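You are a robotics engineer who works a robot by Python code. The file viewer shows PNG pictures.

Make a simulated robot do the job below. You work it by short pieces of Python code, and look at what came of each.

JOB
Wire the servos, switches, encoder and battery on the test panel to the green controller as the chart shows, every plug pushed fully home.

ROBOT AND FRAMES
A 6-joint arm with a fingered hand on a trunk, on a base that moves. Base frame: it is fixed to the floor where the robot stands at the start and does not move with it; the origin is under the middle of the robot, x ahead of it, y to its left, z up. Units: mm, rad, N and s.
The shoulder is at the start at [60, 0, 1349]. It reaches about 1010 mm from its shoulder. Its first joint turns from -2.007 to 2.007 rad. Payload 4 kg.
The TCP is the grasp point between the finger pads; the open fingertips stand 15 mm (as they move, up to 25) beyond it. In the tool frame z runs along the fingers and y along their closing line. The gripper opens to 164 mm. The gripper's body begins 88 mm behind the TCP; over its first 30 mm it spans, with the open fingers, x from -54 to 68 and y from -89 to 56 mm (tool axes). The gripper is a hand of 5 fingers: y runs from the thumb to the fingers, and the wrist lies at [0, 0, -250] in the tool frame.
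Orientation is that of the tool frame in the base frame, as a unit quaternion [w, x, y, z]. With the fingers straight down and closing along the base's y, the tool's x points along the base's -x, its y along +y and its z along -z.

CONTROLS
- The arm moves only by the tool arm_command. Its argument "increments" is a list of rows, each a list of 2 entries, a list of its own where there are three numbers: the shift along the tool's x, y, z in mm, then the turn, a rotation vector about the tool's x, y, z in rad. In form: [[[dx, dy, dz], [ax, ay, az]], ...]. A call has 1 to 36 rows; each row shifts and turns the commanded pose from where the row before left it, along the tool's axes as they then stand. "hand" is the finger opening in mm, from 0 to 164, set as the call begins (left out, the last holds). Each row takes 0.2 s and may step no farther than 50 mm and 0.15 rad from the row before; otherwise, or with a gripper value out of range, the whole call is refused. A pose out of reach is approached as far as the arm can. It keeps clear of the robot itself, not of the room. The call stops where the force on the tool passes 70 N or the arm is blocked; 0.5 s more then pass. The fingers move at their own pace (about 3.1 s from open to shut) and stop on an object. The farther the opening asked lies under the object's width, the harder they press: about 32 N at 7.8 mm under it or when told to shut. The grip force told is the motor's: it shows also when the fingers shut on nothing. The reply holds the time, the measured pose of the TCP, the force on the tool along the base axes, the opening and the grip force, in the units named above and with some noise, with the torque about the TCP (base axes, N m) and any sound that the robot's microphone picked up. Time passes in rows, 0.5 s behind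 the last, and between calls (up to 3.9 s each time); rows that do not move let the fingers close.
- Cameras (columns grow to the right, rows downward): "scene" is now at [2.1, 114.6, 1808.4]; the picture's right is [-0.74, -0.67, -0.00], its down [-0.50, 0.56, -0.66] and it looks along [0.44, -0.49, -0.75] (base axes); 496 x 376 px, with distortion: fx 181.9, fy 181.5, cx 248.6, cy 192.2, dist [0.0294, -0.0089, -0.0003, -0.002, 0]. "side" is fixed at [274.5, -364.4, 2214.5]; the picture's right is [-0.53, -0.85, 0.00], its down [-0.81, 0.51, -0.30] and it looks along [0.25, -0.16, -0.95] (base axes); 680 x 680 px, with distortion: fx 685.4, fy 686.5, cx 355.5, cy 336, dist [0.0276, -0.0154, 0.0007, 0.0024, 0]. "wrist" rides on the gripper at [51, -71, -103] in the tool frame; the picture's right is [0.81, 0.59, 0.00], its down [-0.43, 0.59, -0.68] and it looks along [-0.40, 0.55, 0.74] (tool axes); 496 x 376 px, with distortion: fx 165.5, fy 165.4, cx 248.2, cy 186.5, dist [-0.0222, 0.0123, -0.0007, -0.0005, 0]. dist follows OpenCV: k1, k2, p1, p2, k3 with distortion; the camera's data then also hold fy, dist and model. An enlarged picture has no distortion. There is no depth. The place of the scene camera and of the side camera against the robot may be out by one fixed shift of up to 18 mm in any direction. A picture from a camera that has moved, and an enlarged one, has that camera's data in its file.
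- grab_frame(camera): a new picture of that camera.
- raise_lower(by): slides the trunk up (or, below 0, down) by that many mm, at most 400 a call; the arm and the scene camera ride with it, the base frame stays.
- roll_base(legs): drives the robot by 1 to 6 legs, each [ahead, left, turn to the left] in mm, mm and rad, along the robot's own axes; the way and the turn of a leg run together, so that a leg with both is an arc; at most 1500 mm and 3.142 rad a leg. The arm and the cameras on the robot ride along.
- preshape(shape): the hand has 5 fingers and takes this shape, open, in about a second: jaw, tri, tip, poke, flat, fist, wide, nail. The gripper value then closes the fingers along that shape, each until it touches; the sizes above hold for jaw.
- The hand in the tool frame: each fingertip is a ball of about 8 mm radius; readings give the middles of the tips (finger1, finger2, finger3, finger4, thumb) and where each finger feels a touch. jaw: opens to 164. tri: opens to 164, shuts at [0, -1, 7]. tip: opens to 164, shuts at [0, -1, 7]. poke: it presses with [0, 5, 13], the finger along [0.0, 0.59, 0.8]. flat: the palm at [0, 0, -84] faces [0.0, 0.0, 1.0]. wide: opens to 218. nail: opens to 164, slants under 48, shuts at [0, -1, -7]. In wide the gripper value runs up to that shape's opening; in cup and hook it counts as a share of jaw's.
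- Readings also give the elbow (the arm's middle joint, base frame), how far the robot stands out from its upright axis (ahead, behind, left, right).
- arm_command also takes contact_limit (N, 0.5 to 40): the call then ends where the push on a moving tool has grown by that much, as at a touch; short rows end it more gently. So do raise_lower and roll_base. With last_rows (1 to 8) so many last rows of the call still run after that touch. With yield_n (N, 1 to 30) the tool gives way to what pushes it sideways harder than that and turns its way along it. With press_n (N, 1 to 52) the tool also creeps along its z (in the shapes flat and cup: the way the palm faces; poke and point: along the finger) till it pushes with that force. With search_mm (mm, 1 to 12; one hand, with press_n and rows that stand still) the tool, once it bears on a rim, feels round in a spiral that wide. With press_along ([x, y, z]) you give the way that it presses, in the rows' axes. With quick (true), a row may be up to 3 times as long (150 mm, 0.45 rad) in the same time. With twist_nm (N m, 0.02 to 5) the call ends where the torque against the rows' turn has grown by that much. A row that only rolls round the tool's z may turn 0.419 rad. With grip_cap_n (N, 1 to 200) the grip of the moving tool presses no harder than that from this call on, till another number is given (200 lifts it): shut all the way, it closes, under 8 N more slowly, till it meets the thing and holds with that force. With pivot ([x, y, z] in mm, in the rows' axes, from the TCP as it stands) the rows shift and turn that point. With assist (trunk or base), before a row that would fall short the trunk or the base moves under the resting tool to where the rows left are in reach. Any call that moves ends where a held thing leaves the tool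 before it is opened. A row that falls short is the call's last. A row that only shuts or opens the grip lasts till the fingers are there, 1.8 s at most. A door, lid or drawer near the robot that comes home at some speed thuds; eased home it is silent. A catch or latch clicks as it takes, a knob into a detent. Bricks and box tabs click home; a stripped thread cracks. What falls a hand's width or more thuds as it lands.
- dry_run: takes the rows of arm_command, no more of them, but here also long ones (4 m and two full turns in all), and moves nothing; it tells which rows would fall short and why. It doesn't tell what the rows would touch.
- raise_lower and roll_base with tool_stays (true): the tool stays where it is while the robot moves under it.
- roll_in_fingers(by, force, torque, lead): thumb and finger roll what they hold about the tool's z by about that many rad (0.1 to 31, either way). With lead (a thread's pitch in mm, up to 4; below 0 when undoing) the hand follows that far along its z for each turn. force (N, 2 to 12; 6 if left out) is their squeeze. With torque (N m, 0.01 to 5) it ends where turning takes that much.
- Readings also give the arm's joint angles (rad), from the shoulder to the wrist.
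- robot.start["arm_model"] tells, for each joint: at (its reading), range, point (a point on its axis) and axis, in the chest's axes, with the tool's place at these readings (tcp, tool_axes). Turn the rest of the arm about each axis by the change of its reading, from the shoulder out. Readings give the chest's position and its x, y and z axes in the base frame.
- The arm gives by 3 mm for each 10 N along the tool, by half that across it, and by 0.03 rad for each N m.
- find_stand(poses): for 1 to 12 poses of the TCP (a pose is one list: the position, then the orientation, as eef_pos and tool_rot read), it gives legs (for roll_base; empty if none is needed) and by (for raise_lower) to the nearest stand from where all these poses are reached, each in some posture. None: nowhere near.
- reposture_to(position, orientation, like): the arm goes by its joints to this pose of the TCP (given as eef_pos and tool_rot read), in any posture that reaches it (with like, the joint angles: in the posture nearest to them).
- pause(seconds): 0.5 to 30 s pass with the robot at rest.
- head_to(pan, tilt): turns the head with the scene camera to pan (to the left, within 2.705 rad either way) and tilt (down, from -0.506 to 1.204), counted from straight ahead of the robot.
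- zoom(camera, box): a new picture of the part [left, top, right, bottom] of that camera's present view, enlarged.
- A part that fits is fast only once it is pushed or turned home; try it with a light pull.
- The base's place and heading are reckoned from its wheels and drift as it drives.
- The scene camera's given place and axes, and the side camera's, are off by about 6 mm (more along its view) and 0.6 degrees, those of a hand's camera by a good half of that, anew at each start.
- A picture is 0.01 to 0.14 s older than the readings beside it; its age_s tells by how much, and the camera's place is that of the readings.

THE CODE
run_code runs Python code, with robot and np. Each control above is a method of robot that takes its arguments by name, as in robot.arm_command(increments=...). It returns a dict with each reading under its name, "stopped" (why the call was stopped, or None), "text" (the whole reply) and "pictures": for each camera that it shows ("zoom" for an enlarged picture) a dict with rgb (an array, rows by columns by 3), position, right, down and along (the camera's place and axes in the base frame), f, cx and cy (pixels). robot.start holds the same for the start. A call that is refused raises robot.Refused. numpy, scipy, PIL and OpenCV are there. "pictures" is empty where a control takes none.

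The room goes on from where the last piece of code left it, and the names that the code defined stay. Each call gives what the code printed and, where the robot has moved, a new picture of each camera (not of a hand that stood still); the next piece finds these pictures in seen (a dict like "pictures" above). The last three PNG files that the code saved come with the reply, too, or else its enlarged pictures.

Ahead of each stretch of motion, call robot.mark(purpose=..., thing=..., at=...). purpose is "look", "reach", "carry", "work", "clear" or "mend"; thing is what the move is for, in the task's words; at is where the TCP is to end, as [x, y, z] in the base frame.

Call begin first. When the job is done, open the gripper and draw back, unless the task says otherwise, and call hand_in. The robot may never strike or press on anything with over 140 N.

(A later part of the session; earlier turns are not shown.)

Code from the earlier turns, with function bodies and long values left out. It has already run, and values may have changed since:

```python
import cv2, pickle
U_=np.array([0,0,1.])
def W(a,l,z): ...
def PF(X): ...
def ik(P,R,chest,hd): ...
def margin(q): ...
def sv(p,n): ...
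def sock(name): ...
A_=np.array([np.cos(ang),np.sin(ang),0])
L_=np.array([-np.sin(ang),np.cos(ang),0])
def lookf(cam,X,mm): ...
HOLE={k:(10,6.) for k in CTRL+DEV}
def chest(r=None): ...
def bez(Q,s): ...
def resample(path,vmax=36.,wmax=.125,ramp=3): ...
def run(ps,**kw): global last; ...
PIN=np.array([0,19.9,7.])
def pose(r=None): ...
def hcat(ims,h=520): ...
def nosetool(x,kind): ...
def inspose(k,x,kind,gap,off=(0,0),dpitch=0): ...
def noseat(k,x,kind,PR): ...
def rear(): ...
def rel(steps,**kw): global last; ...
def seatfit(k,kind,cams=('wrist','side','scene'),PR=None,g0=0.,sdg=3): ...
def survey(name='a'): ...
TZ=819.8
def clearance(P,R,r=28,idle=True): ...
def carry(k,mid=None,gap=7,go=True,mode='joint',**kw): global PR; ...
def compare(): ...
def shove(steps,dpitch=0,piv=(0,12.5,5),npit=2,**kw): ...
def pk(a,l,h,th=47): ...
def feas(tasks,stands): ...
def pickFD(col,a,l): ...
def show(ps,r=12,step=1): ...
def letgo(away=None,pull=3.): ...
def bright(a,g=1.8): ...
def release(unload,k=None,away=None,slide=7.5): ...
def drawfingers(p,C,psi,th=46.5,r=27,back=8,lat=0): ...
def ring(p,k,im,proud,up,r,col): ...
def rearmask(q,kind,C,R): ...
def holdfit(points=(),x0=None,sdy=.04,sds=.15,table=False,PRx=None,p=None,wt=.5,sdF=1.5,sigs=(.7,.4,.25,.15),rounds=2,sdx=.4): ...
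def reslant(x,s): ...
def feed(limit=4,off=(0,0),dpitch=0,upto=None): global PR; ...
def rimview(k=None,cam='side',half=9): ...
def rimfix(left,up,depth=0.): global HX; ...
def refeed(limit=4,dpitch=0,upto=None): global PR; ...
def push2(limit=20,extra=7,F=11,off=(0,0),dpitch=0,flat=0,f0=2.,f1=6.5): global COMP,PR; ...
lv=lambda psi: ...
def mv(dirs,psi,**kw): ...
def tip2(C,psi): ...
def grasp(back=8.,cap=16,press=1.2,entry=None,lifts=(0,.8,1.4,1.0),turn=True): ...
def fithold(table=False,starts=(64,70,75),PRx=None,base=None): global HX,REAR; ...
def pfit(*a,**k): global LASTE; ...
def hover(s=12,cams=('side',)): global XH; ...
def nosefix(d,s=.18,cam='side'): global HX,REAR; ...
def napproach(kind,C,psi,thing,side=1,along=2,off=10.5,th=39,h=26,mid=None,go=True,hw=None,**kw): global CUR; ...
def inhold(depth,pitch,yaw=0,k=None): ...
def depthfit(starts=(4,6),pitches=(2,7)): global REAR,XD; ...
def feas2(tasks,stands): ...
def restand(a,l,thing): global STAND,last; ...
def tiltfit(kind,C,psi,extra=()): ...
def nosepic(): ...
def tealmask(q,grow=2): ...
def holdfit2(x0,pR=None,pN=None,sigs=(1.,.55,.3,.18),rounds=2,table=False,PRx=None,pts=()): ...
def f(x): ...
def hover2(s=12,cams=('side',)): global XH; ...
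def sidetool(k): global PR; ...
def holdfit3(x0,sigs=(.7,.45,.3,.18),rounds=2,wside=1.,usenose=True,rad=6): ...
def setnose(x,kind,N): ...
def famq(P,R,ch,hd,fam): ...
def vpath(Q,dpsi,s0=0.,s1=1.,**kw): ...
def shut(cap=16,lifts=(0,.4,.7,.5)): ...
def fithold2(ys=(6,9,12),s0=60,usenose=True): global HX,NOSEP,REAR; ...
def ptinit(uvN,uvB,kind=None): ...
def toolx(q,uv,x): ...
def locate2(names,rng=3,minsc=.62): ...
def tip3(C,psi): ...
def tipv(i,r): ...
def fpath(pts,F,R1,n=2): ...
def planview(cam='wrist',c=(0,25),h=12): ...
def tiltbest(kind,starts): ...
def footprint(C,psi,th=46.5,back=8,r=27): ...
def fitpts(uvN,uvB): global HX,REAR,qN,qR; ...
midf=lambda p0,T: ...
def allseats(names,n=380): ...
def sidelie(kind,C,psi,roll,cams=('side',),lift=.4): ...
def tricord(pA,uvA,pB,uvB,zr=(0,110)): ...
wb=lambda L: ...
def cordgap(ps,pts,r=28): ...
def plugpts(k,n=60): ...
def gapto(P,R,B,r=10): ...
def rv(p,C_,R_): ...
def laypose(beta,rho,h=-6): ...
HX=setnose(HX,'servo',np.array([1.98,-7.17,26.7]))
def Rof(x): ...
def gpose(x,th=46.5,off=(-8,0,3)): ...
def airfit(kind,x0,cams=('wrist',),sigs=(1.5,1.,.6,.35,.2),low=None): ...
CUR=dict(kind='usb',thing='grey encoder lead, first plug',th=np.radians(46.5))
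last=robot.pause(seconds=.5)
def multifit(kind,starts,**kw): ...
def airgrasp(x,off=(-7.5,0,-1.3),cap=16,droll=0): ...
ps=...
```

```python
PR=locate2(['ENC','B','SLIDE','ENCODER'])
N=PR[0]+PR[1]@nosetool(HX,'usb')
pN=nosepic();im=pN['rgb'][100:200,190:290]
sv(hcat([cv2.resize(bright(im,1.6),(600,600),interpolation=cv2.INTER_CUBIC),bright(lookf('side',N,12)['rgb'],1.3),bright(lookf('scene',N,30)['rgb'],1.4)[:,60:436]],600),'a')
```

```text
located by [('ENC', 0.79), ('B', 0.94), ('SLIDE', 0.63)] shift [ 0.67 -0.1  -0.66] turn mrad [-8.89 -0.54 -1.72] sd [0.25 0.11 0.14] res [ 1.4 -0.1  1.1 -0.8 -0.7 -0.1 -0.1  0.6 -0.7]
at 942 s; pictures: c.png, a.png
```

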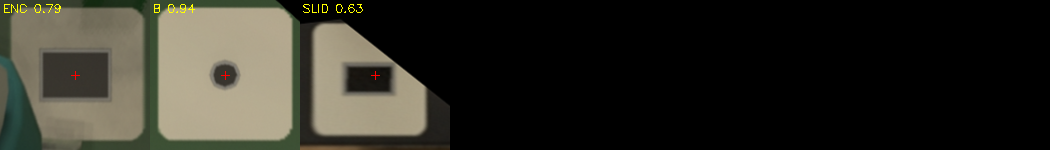

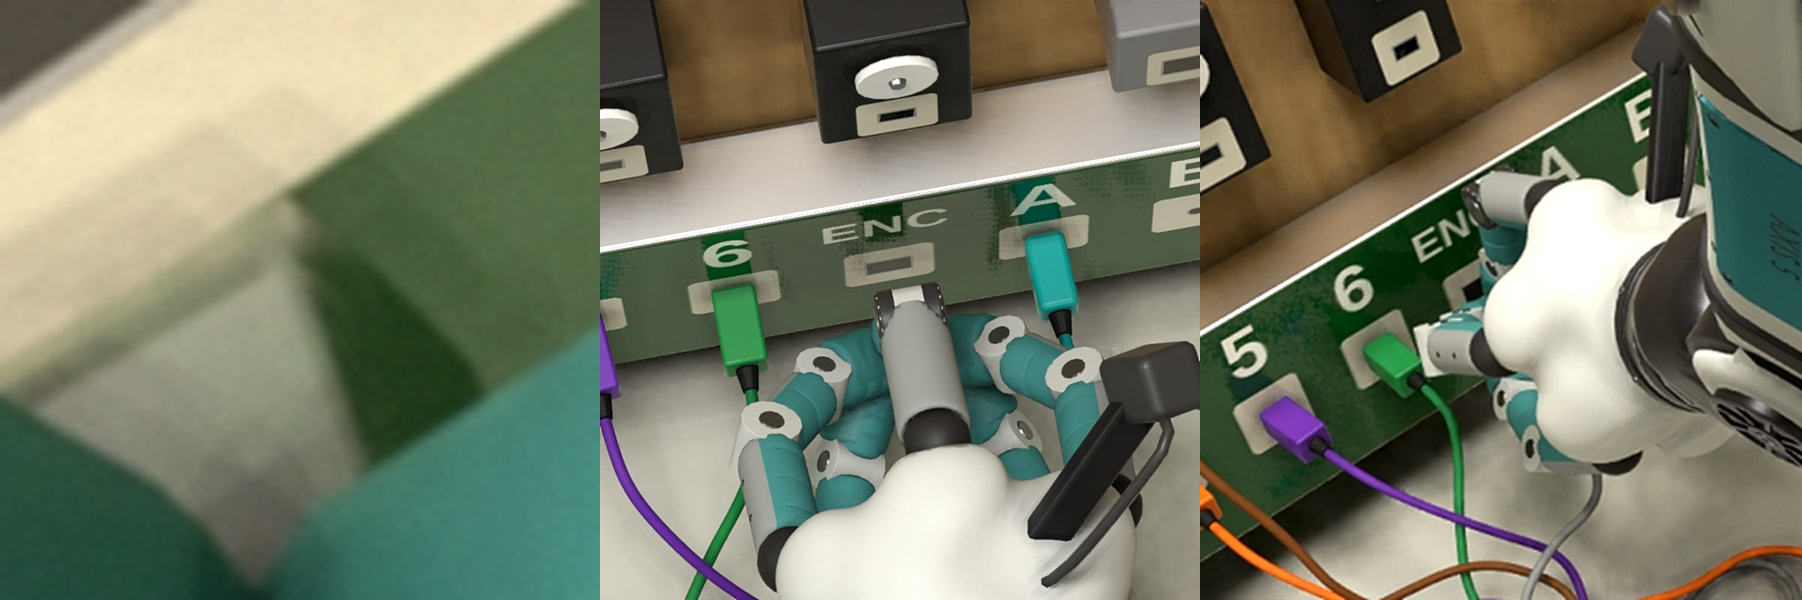

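```python
PR=locate2(['ENC','B'])
fitpts([380.5,227.5],[408,437])
noseat('ENC',HX,'usb',PR)
```

```text
located by [('ENC', 0.79), ('B', 0.94)] shift [ 0.54 -0.37  0.09] turn mrad [-0.08  0.    0.07] sd [0.2  0.12 0.26] res [-0.  -0.1 -0.   0.   0.   0. ]
init [0.24 5.47 7.12] [ 0.04 58.13 -0.53] [-0.04  0.09  0.   -0.06  0.08  0.03 -0.23]
hold [0.25 5.48 7.59] roll,slant,yaw [-1.9  61.39  0.25] nose [ 0.14 -6.01 28.66] priors [0.38 1.19 1.43] [(6115, 0.289), (1364, 0.109)] low 67.84 sd [0.09 0.11 0.16] [1.1  0.35 0.21]
nose in, left, up [-10.04  -1.07  -2.25] yaw, pitch [-0.25 -3.45]
at 945 s; pictures: c.png, a.png
```

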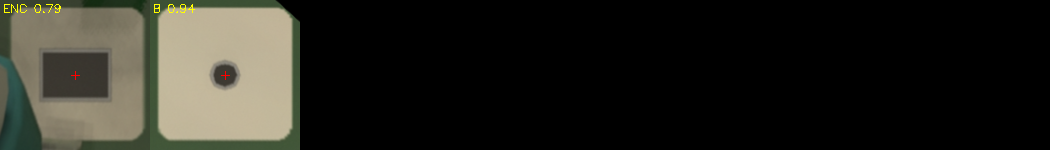

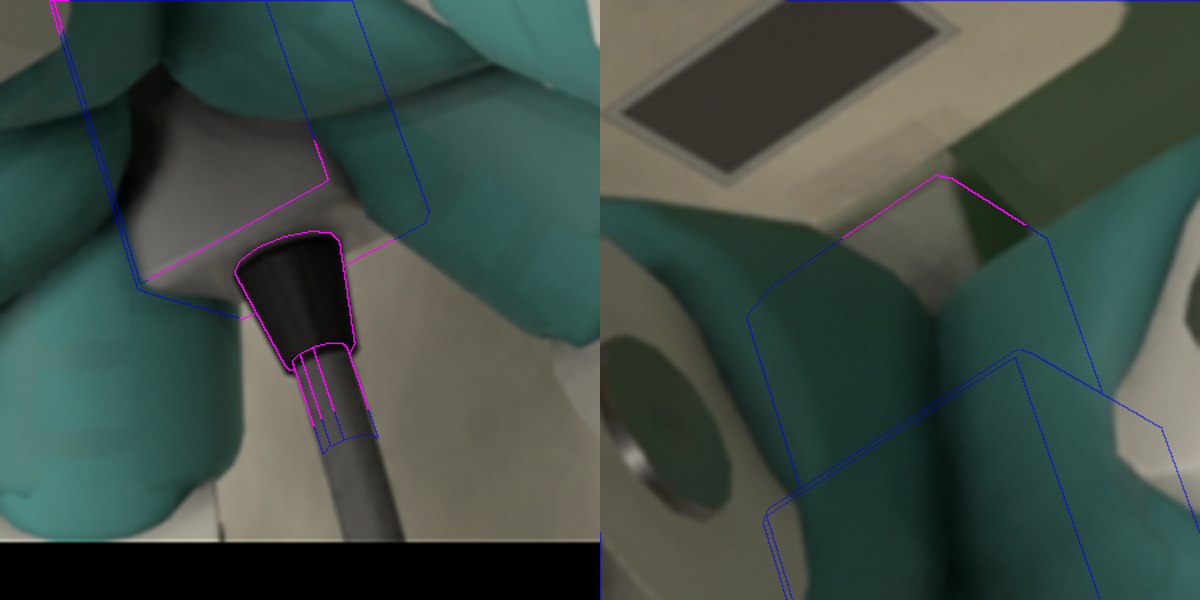

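```python
HX[4]=np.radians(60.5);HX=setnose(HX,'usb',np.array([.3,-6.3,28.25]))
d=feed(limit=4,dpitch=np.radians(1.5),upto=8.5)
sv(hcat([rear(),nosepic()],600),'a')
```

```text
nose in, left, up [-10.23  -1.23  -1.78] yaw, pitch [-0.25 -2.56]
t 948.0 stop stopped in row 10: the force on the tool changed by as much as was asked; the commanded pose now lies on the row's line, as far along as the tool got tcp [ 853.79 -303.62  904.53] F [ 0.14 -0.37  0.7 ] open 25.3 ff 16.3 q [0.419, 0.469, 0.0, 2.176, 2.51, 0.649, 0.323]
    torque: [-0.01, 0.0, -0.02]
    fingertips: [[10.3, -3.2, 1.7], [13.0, 8.2, 3.4], [-13.1, 7.9, 3.1], [-9.2, -4.3, 1.8], [1.0, -10.4, 1.2]]
    touch: [[7.8, -0.7, 7.3], [8.1, 7.5, 2.3], [-9.1, 6.3, 2.6], [-6.6, -1.8, 5.6], -]
    stopped in row 10: the force on the tool changed by as much as was asked; the commanded pose now lies on the row's line, as far along as the tool got
located by ['B'] shift [0.16 0.25 0.03] turn mrad [-0.01 -0.01  0.09] sd [0.48 0.47 0.8 ] chi 0.02
nose in, left, up [0.45 0.36 1.45] yaw, pitch [-0.    1.57]
at 950 s; pictures: scene, wrist, side, a.png
```

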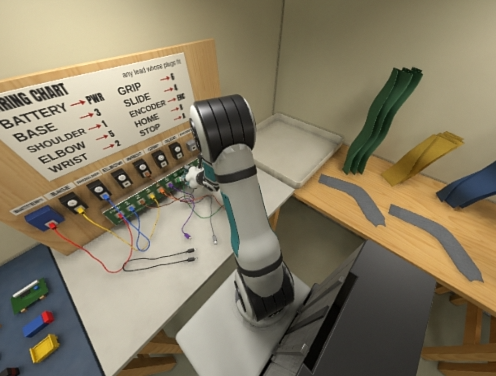

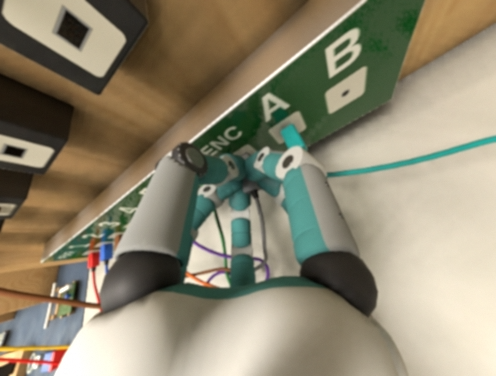

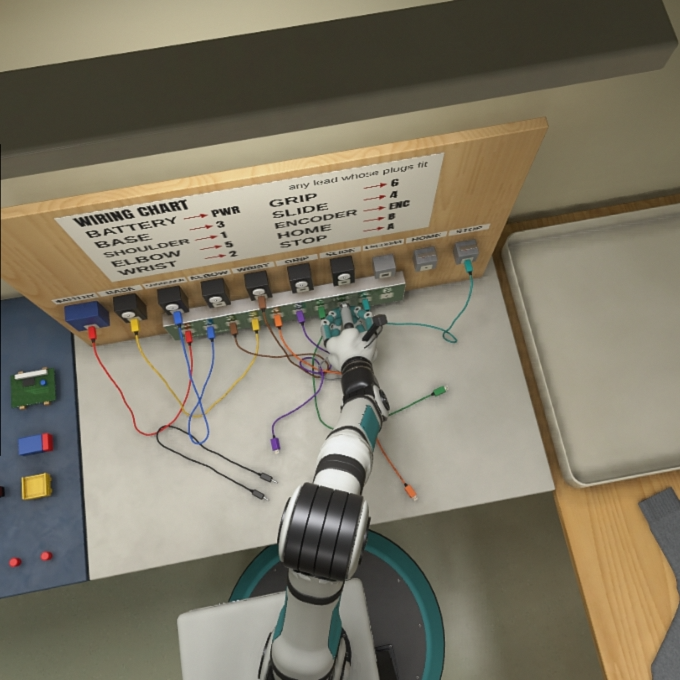

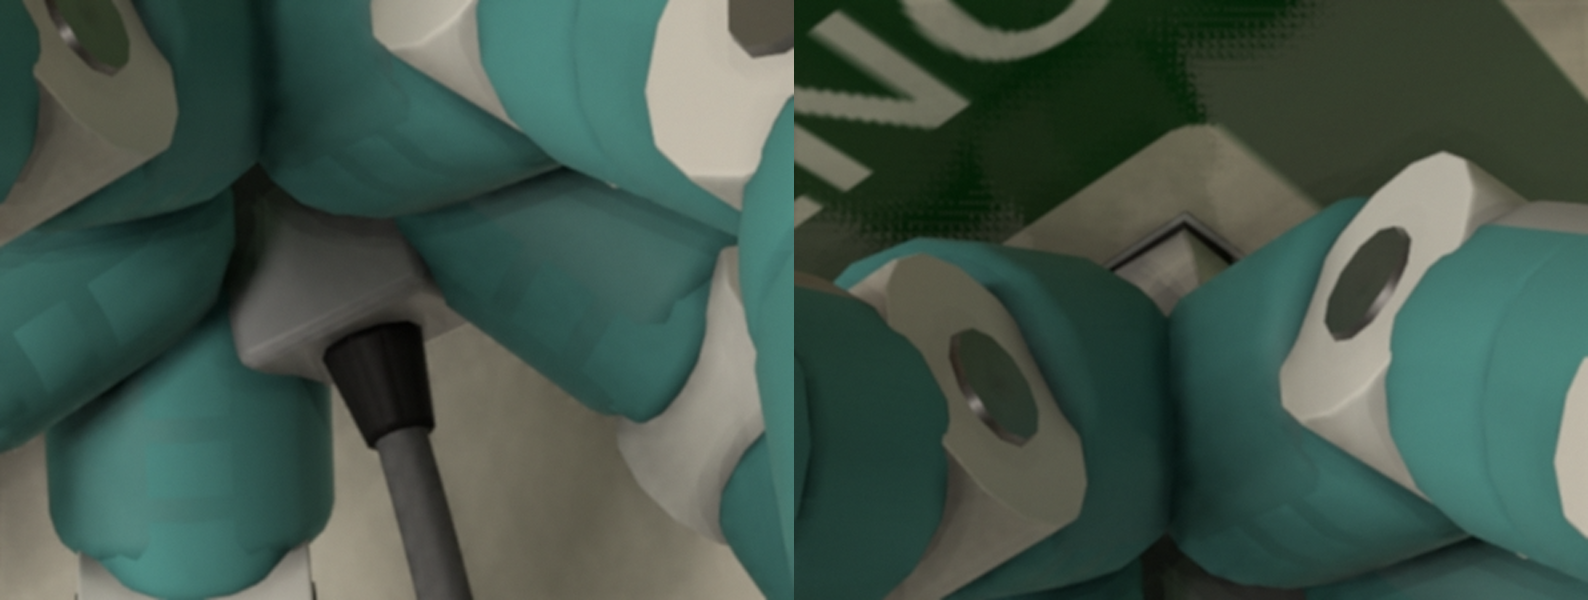

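```python
HXp=HX.copy()
ims=rimview('ENC','wrist',half=10)
pN=nosepic();im=pN['rgb'][110:200,195:285]
sv(hcat([cv2.resize(bright(im,1.6),(700,700),interpolation=cv2.INTER_CUBIC),ims[0]],700),'b')
fitpts([388,238],[401,437]);noseat('ENC',HX,'usb',PR);print(HOLE['ENC'],HOLE['5'])
```

```text
px per mm 35.0 centre (350, 350)
wrist model tip at [341.45 326.05] per mm up [-15.87 -10.48] left [-22.8   14.62] ahead [ -8.01 -23.34]
init [0.19 5.54 6.8 ] [-0.02 62.52  0.21] [ 0.02 -0.03 -0.    0.02 -0.03 -0.01  0.09]
hold [0.07 5.9  7.68] roll,slant,yaw [-3.32 64.74  0.49] nose [-0.13 -4.34 29.38] priors [0.09 0.96 0.77] [(6017, 0.248), (1130, 0.188)] low 68.99 sd [0.09 0.12 0.16] [1.07 0.33 0.23]
nose in, left, up [ 0.53  0.79 -0.81] yaw, pitch [ 0.22 -2.67]
(14, 10) (10, 6.0)
at 954 s; pictures: b.png, a.png
```

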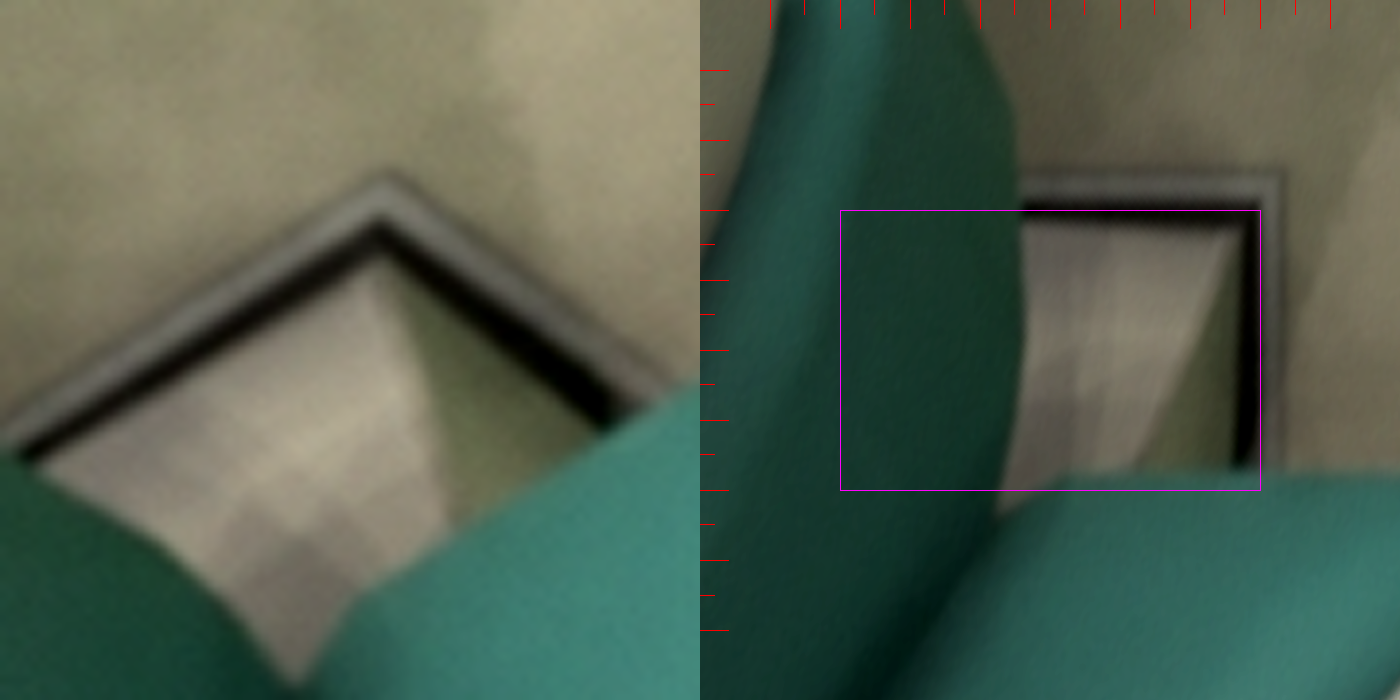

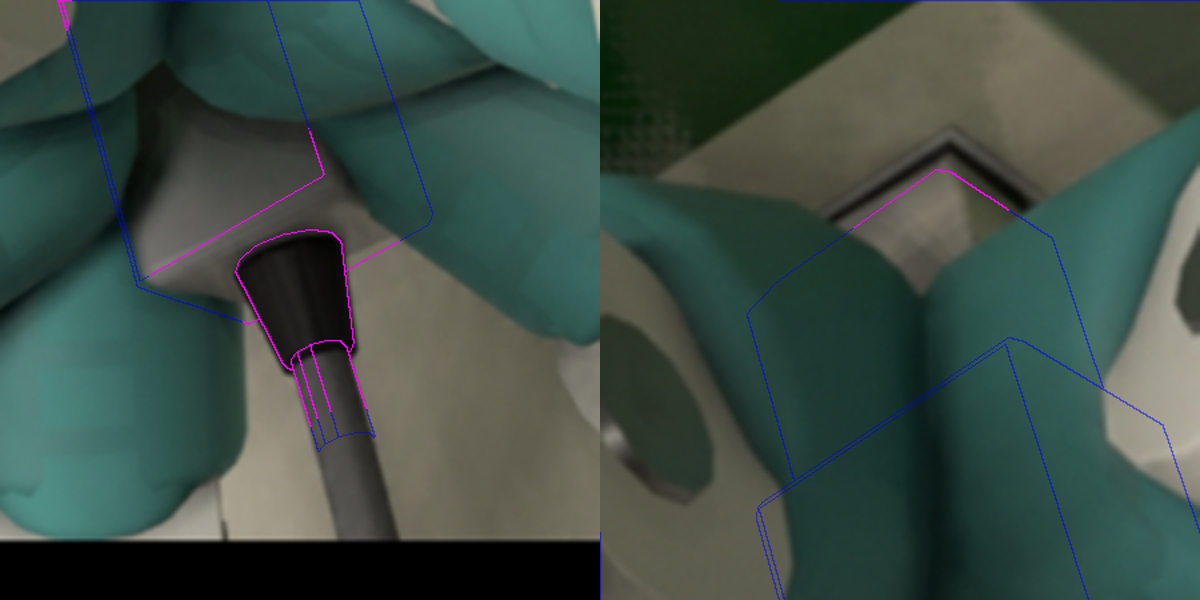

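```python
rimfix(.25,-.3,1.4)
d=push2(limit=20,extra=7,dpitch=np.radians(1.),flat=np.radians(1.5),f0=3,f1=9)
sv(hcat([rear(),nosepic()],600),'a')
```

```text
hold [0.27 5.35 8.36] [ 0.   63.93 -0.32]
nose in, left, up [ 1.4   0.25 -0.3 ] yaw, pitch [-0.58 -1.85]
t 959.4 stop None tcp [ 864.77 -303.56  903.37] F [-11.88  -3.39   4.8 ] open 25.7 ff 16.2 q [0.419, 0.518, 0.0, 2.154, 2.545, 0.738, 0.286]
    torque: [-0.03, 0.08, -0.05]
    fingertips: [[10.2, -3.9, 1.8], [12.9, 8.0, 3.4], [-13.1, 7.9, 3.1], [-8.9, -4.1, 1.6], [1.0, -10.4, 1.2]]
    touch: [[7.9, -0.6, 7.1], [8.9, 7.2, 3.2], [-8.3, 6.1, 2.6], [-8.1, -0.6, 4.1], -]
    heard: snap
located by ['B'] shift [ 0.37 -0.11  0.3 ] turn mrad [-0.12  0.01  0.13] sd [0.5  0.49 0.85] chi 0.03
nose in, left, up [13.16  0.28  0.77] yaw, pitch [-0.01  1.99]
at 962 s; pictures: scene, wrist, side, a.png
```

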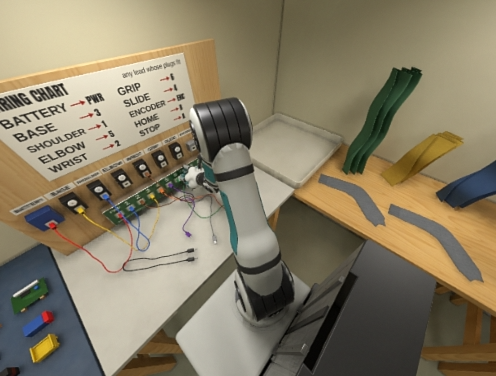

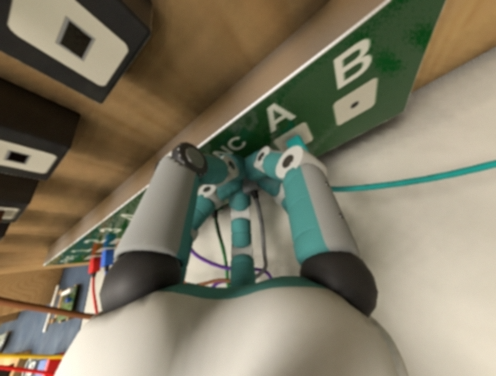

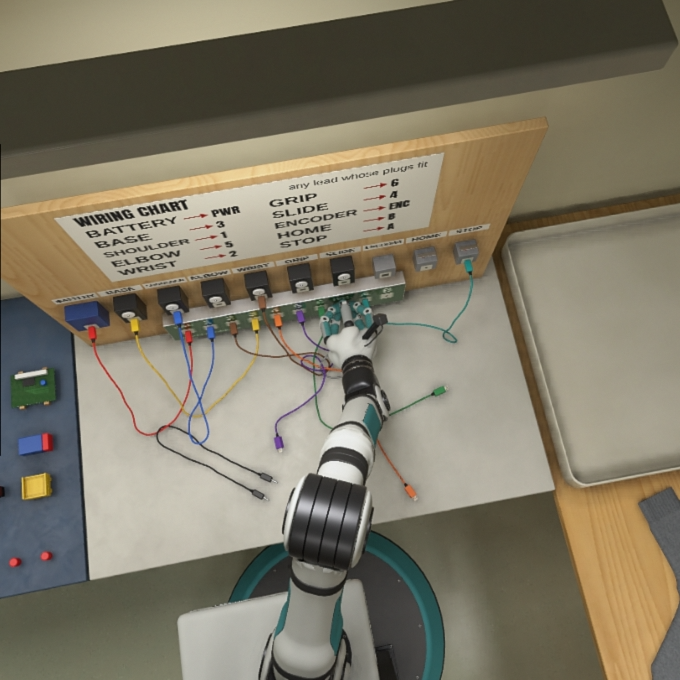

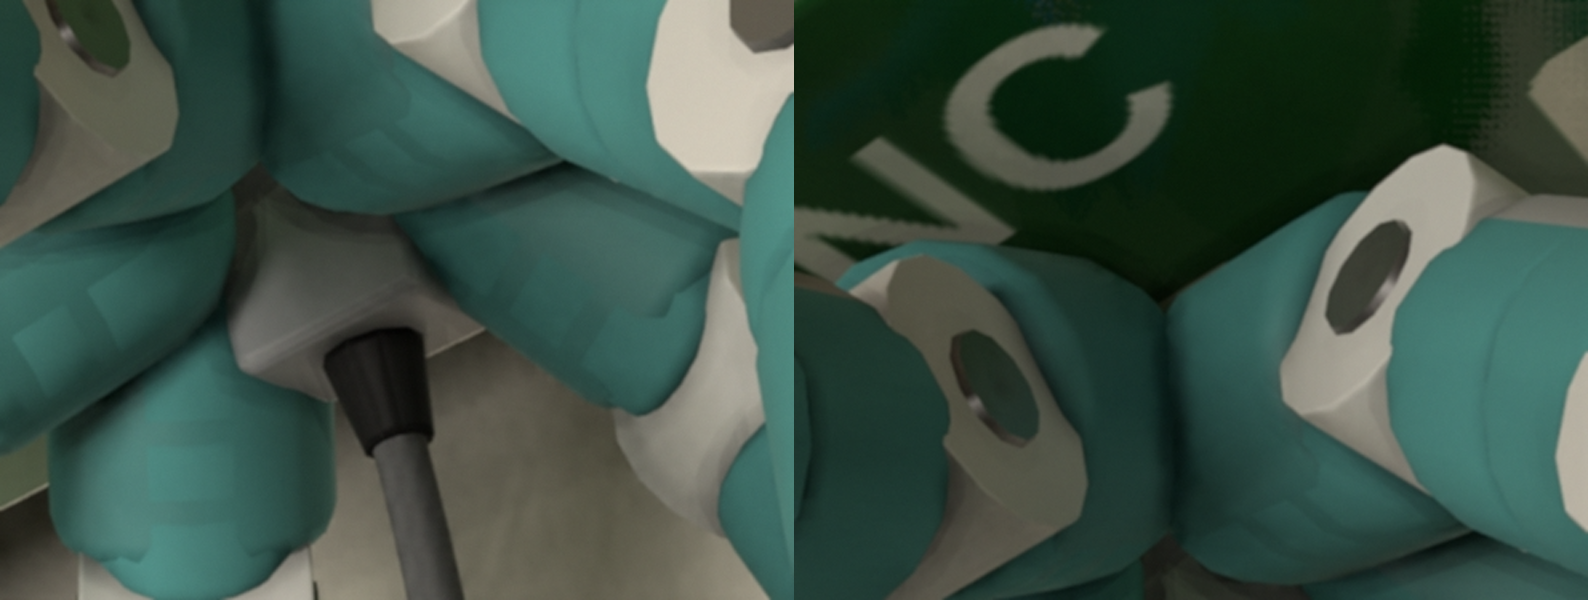

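```python
def letgo(away=None,pull=1.,slide=7.5):
    Fa=abs(PF(np.array(last['ft_force']))[0]);d=.55*Fa+pull;c=-COMP
    release([(-d*w,c[0]*w,c[1]*w) for w in (.33,.3,.22,.15)],away=away,slide=slide)
letgo(pull=1.0,slide=13)
sv(allseats(['ENC','5','6','A','4']),'a')
FD=survey('b')
```

```text
t 965.0 stop None tcp [ 864.61 -303.69  903.06] F [ 0.32 -0.84  2.7 ] open 25.5 ff 16.4 q [0.422, 0.515, 0.0, 2.159, 2.539, 0.744, 0.288]
    torque: [-0.01, 0.0, -0.02]
    fingertips: [[10.2, -3.9, 1.8], [12.9, 8.0, 3.4], [-13.1, 7.9, 3.1], [-8.9, -4.1, 1.6], [1.0, -10.4, 1.2]]
    touch: [[8.9, -0.9, 6.3], [8.7, 7.7, 3.0], [-8.1, 5.9, 3.2], [-7.4, -2.1, 5.3], -]
t 966.7 stop None tcp [ 863.57 -303.86  902.79] F [-0.03 -0.76  2.  ] open 26.1 ff 1.4 q [0.424, 0.515, 0.0, 2.162, 2.538, 0.747, 0.288]
    mean force: [-0.72, -0.69, 3.13]
    torque: [-0.01, -0.02, -0.02]
    fingertips: [[16.7, -6.2, 5.2], [14.3, 10.7, 4.2], [-13.1, 11.0, 5.3], [-15.4, -5.0, 3.5], [-0.1, -16.1, 3.3]]
    touch: [-, [7.4, 11.2, 3.1], [-7.5, 10.8, 6.0], -, [3.0, -15.7, 13.8]]
t 969.2 stop None tcp [ 850.26 -304.15  901.95] F [ 0.17 -0.15 -0.2 ] open 19.5 ff 0.0 q [0.438, 0.499, 0.0, 2.197, 2.532, 0.766, 0.278]
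    torque: [0.02, -0.01, -0.04]
    fingertips: [[17.1, -6.0, 7.0], [10.9, 15.0, 7.0], [-9.8, 14.2, 5.9], [-16.5, -5.6, 7.2], [0.0, -17.2, 5.7]]
    touch: [-, [7.6, 10.4, 11.0], -, -, -]
t 971.6 stop None tcp [ 769.06 -305.33  982.54] F [-0.46  0.36  0.  ] open 37.9 ff 0.1 q [0.539, 0.147, 0.0, 2.428, 2.313, 0.707, 0.454]
    torque: [0.0, 0.0, 0.02]
    fingertips: [[25.1, -8.3, 7.4], [15.8, 22.2, 7.6], [-16.4, 22.1, 7.0], [-24.4, -8.3, 6.6], [-0.3, -26.8, 5.8]]
ENC gap to plate 1.11 yaw, pitch [-1.51 -3.71] [0.41 0.37] [(6228, 0.102)]
5 gap to plate 0.46 yaw, pitch [4.37 3.75] [-0.19  0.16] [(5494, 0.175)]
6 gap to plate -0.26 yaw, pitch [-0.46  2.04] [0.16 0.02] [(5450, 0.159)]
A gap to plate 0.08 yaw, pitch [1.11 1.51] [0.02 0.18] [(4730, 0.224)]
4 gap to plate 0.23 yaw, pitch [1.52 5.87] [0.14 0.06] [(5500, 0.223)]
0 red [893.  32.] 5
1 blk [ 876. -129.] 111
2 blk [ 875. -153.] -144
3 blk [ 663. -274.] 144
4 blk [ 642. -368.] -61
5 blk [571. -90.] -122
6 blk [542. -69.] -124
7 yel [ 894. -113.] 3
8 teal [ 895. -356.] 1
9 blue [939.  50.] 4
10 blue [894. -16.] 0
11 brown [ 940. -134.] 9
12 grey [ 742. -226.] 166
13 grey [ 700. -347.] -39
14 green [ 895. -258.] -1
15 green [ 679. -470.] -77
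16 purp [ 894. -211.] 5
17 purp [ 635. -125.] -177
at 972 s; pictures: scene, wrist, side, a.png, b.png
```

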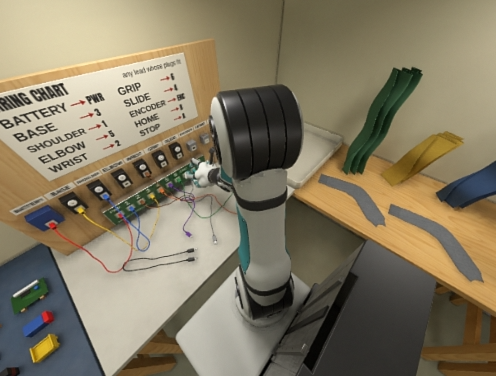

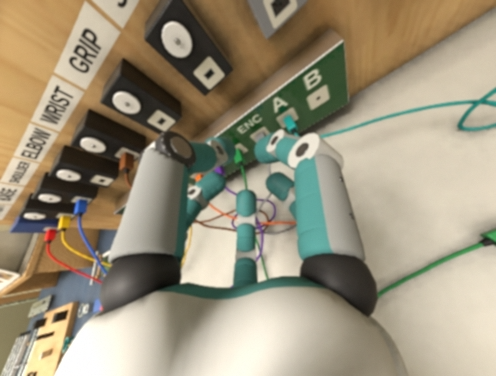

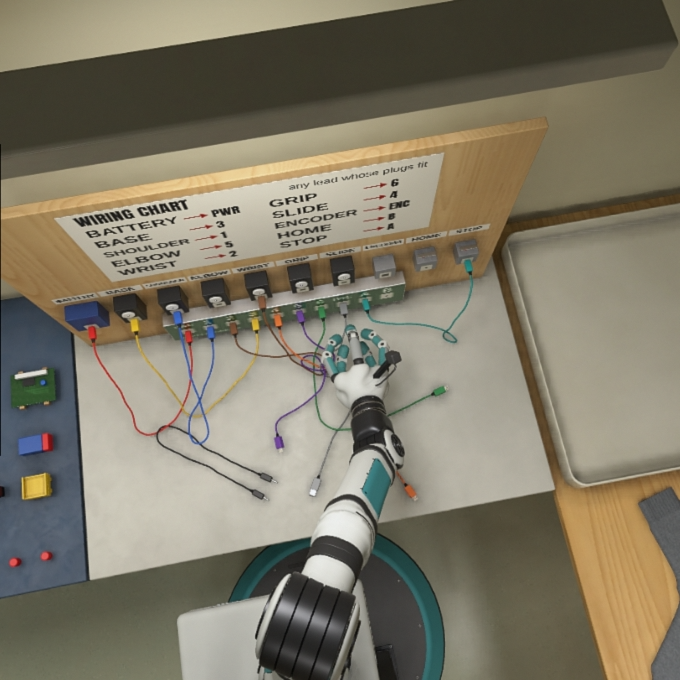

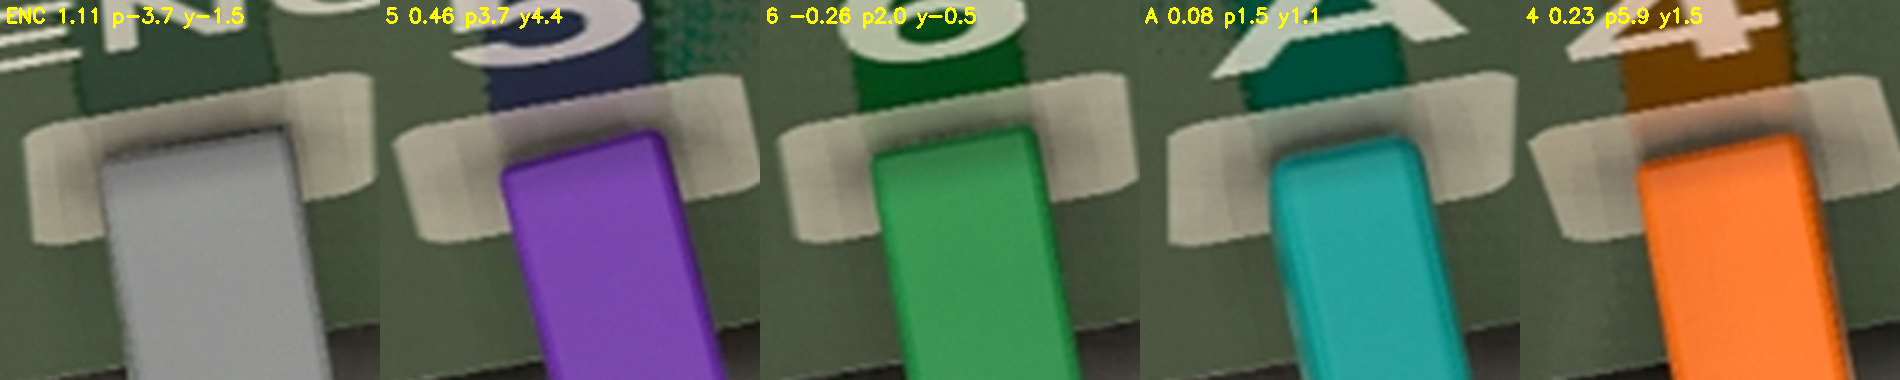

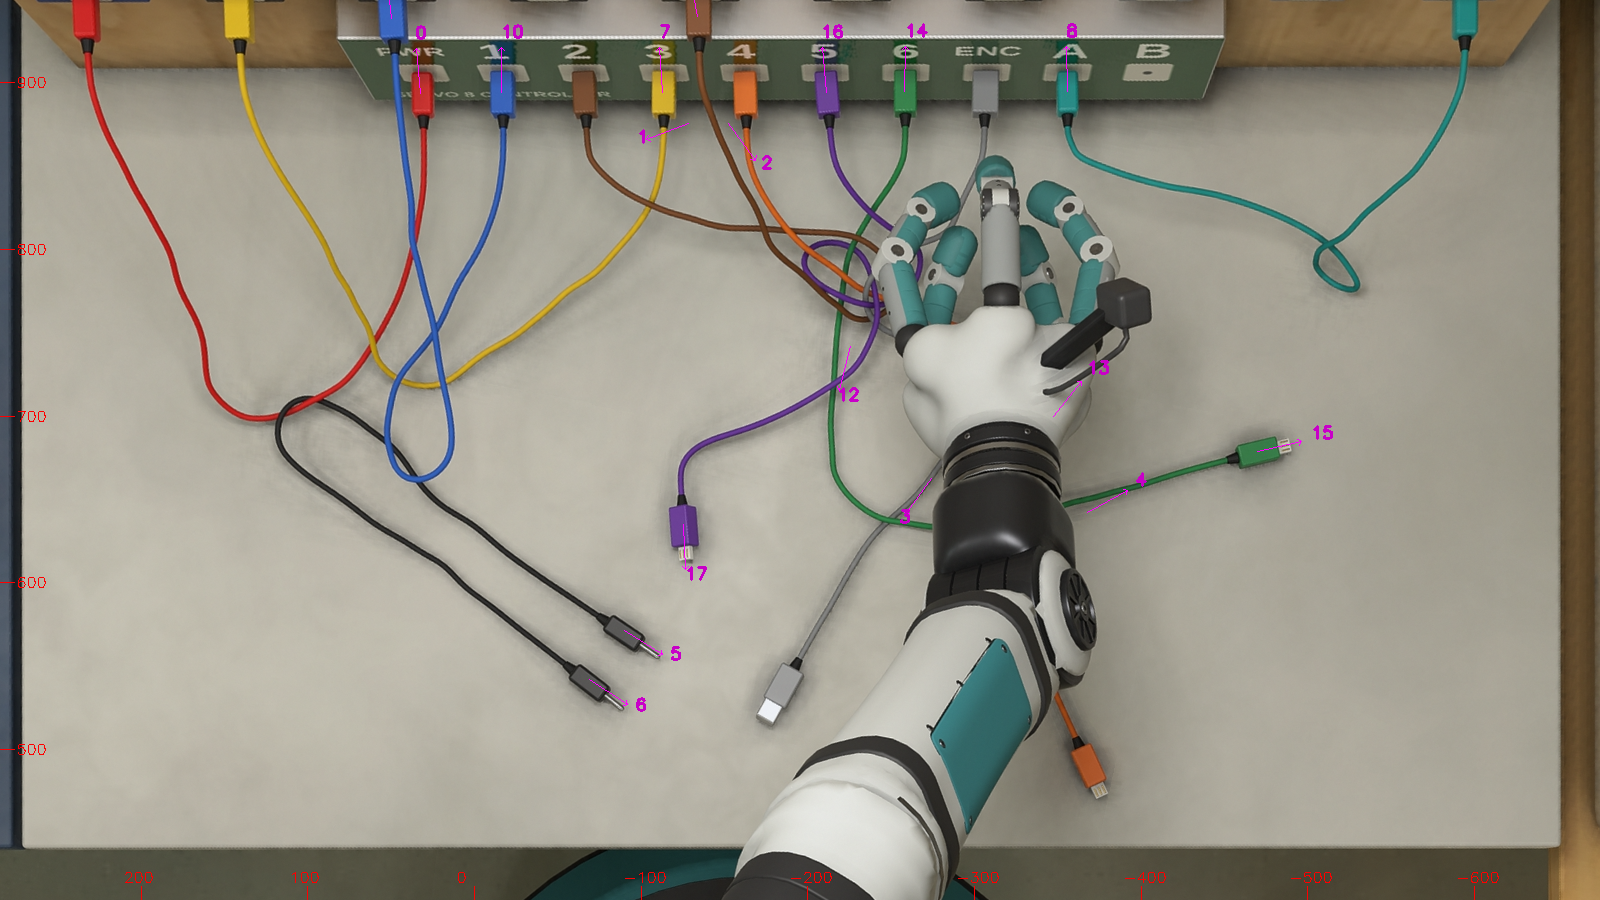

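```python
ims=[]
for cams in (('side',),('side','scene'),('wrist',)):
    x,im=seatfit('ENC','usb',cams,None,g0=-.2,sdg=1.);ims+=im[-1:]
sv(hcat(ims,600),'a')
sv(hcat([bright(lookf('wrist',sock('ENC')-8*A_,24)['rgb'],1.3),bright(lookf('scene',sock('ENC')-8*A_,24)['rgb'],1.4)],620),'b')
```

```text
ENC gap to plate 1.0 yaw, pitch [-1.47 -3.23] [0.42 0.34] [(6183, 0.101)]
ENC gap to plate 0.99 yaw, pitch [-1.46 -3.31] [0.42 0.28] [(6185, 0.102), (510, 0.044)]
ENC gap to plate 0.96 yaw, pitch [0.37 1.52] [0.04 0.06] [(2958, 0.201)]
at 972 s; pictures: a.png, b.png
```

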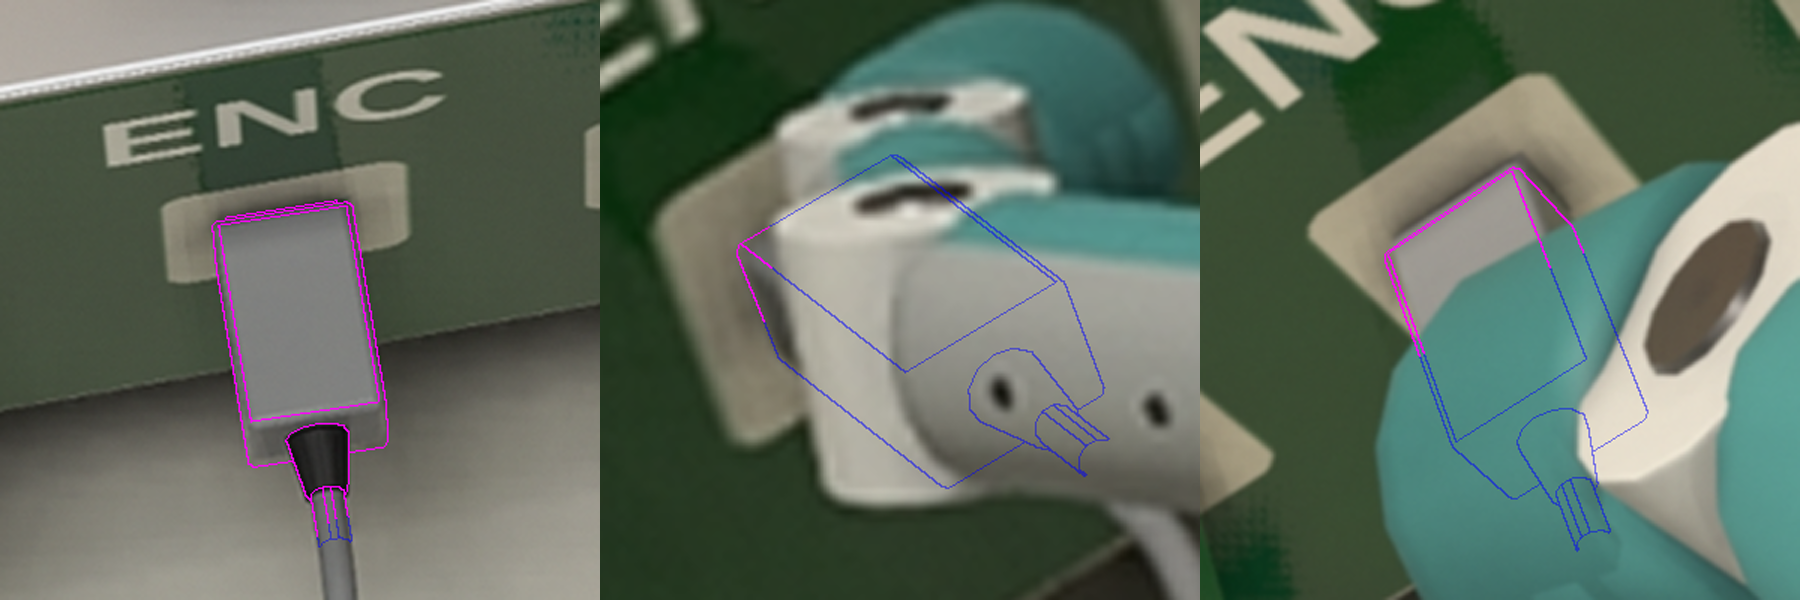

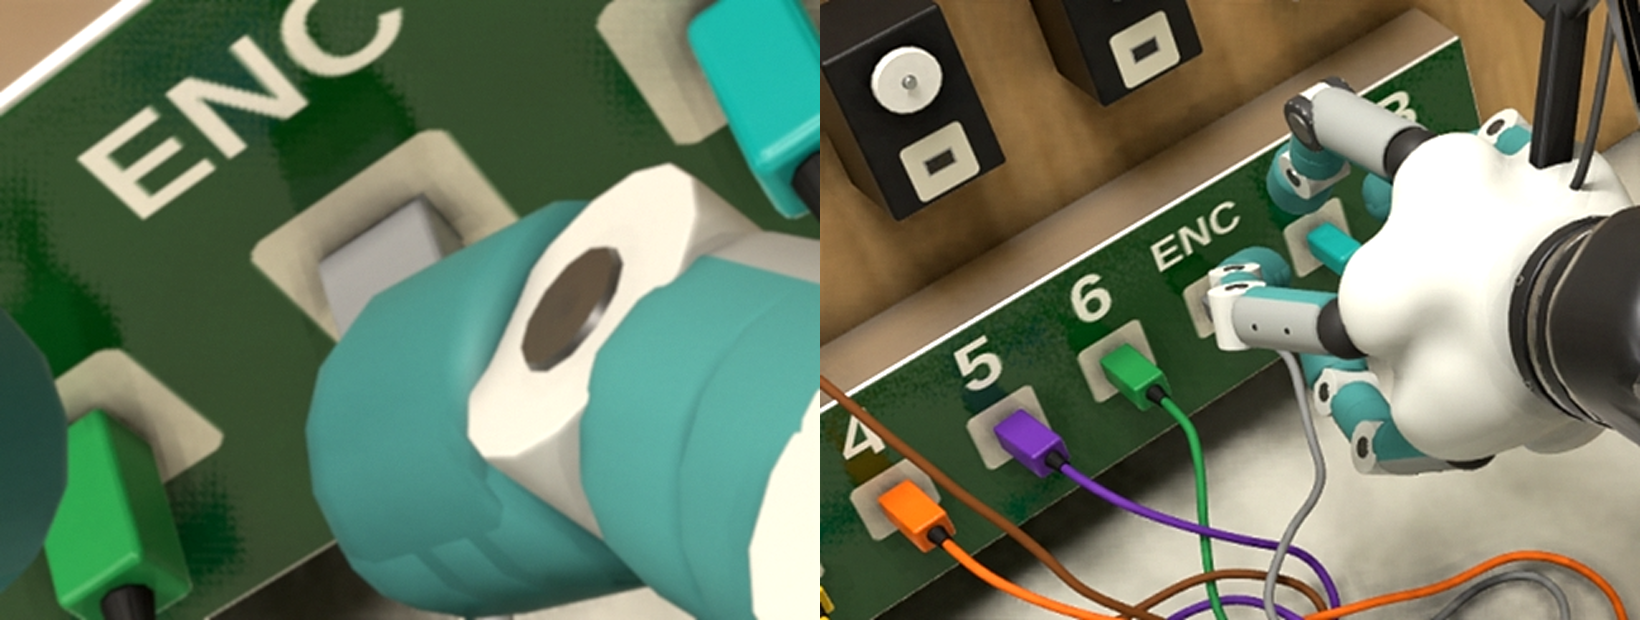

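```python
T=W(850.3,-303.8,902.6);P,R=pose()
Q=[P,P+np.array([0,0,-30.])+25*A_,T-24*A_+4*U_,T]
ps=resample([(bez(Q,s),R) for s in np.linspace(0,1,60)],vmax=24)
print([np.round(clearance(*p,23,False)[1],1) for p in ps])
robot.mark(purpose='work',thing='grey encoder lead: press its plug fully home in ENC',at=(T+3*A_).tolist())
run(ps,hand=31,contact_limit=8)
rel([(0,0,0)]*2,hand=6,grip_cap_n=14)
sv(hcat([rear(),nosepic()],600),'a')
```

```text
[np.float64(85.8), np.float64(79.0), np.float64(61.2), np.float64(41.2), np.float64(23.4), np.float64(9.1), np.float64(1.9), np.float64(1.2)]
t 976.8 stop None tcp [ 851.84 -301.3   901.49] F [-0.47 -0.18  0.4 ] open 31.2 ff 0.0 q [0.433, 0.497, 0.0, 2.201, 2.539, 0.766, 0.276]
    torque: [-0.01, -0.01, -0.01]
    fingertips: [[22.2, -6.9, 6.0], [14.3, 18.9, 6.1], [-14.6, 18.7, 6.6], [-22.1, -6.8, 5.9], [-0.6, -24.1, 7.1]]
t 979.0 stop None tcp [ 850.12 -301.68  902.04] F [-4.12  0.13  0.1 ] open 15.2 ff 14.3 q [0.435, 0.496, 0.0, 2.203, 2.538, 0.763, 0.276]
    mean force: [-2.15, 0.42, -0.58]
    torque: [0.04, 0.08, 0.01]
    fingertips: [[13.3, -5.3, 4.8], [7.4, 9.6, 4.5], [-7.8, 9.5, 5.0], [-10.4, -2.8, 3.6], [0.0, -8.2, 2.7]]
    touch: [[8.5, -3.5, 7.0], [6.4, 7.4, 10.9], [-7.5, 5.1, 9.7], [-6.9, -3.3, 6.3], -]
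at 979 s; pictures: scene, wrist, side, a.png
```

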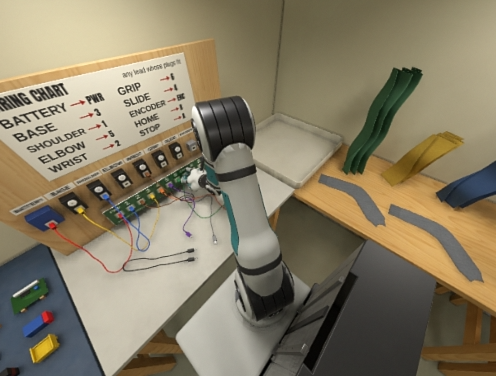

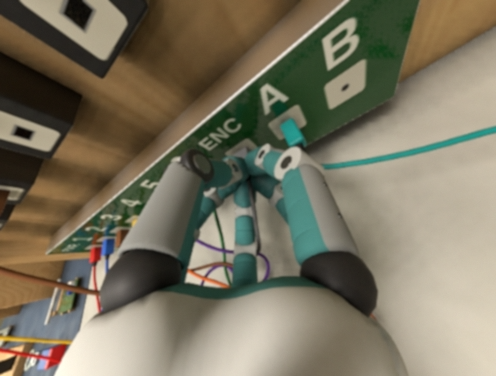

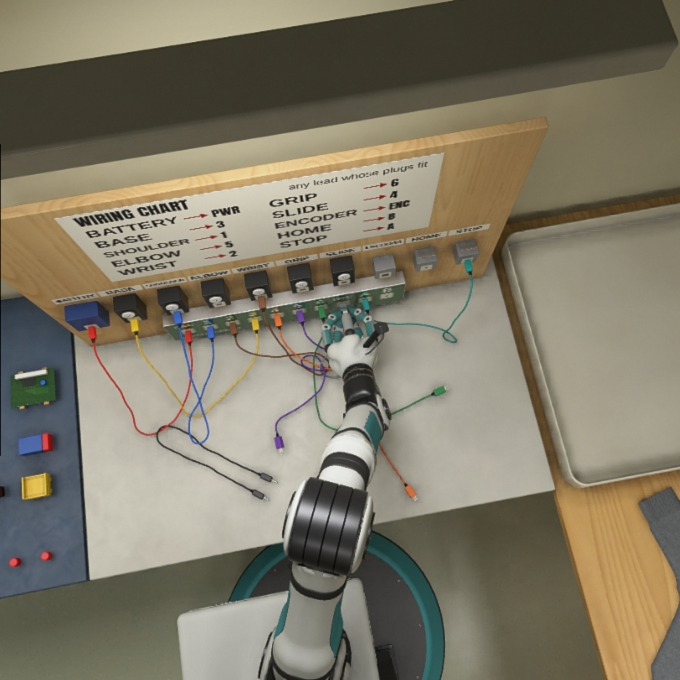

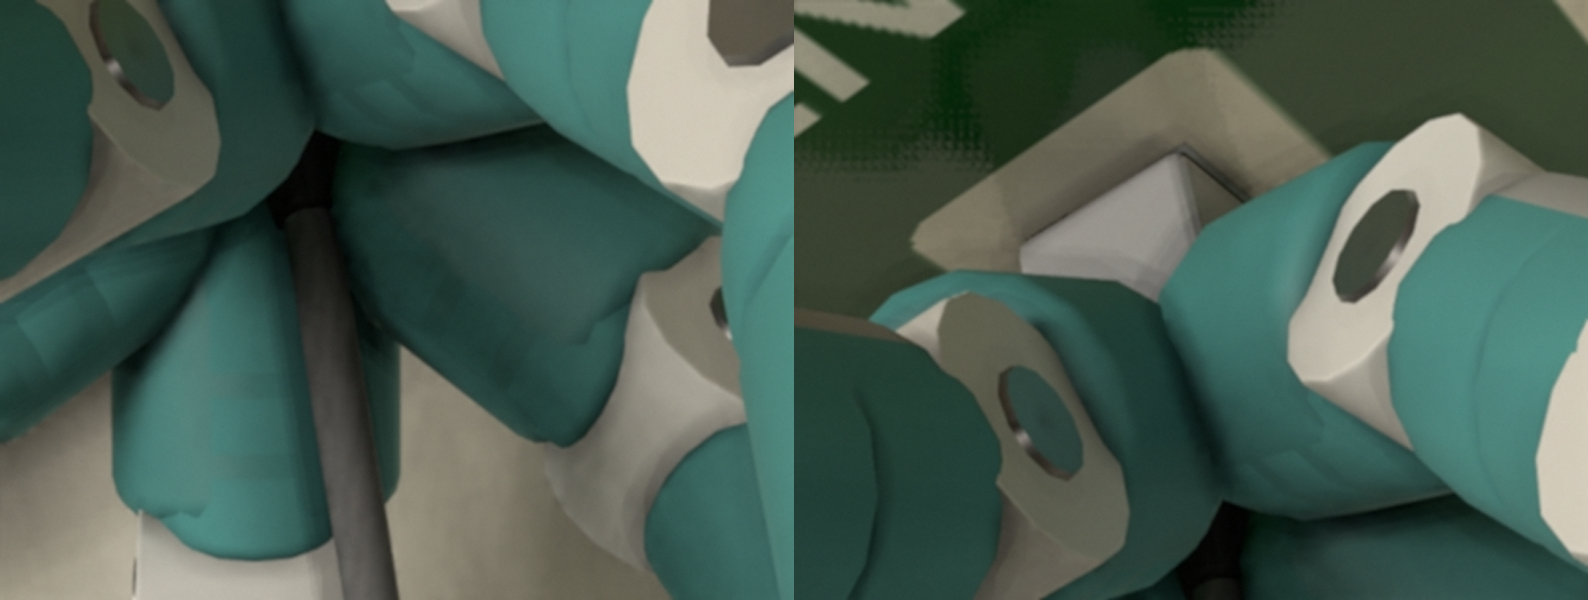

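```python
shove([(1.4,0,-.1)]*5,contact_limit=11)
sv(hcat([rear(),nosepic()],600),'a')
```

```text
t 980.8 stop stopped in row 5: the force on the tool changed by as much as was asked; the commanded pose now lies on the row's line, as far along as the tool got tcp [ 849.73 -302.28  900.32] F [-4.93 -1.68  0.5 ] open 14.8 ff 14.2 q [0.433, 0.496, 0.0, 2.203, 2.543, 0.759, 0.269]
    torque: [0.0, 0.04, -0.01]
    fingertips: [[13.3, -5.3, 4.8], [7.4, 9.6, 4.5], [-6.9, 8.9, 4.8], [-10.4, -2.8, 3.6], [0.0, -8.2, 2.7]]
    touch: [[8.2, -5.0, 7.5], [7.2, 7.1, 12.2], [-7.0, 5.3, 9.4], [-7.5, -3.2, 5.8], -]
    stopped in row 5: the force on the tool changed by as much as was asked; the commanded pose now lies on the row's line, as far along as the tool got
at 981 s; pictures: scene, wrist, side, a.png
```

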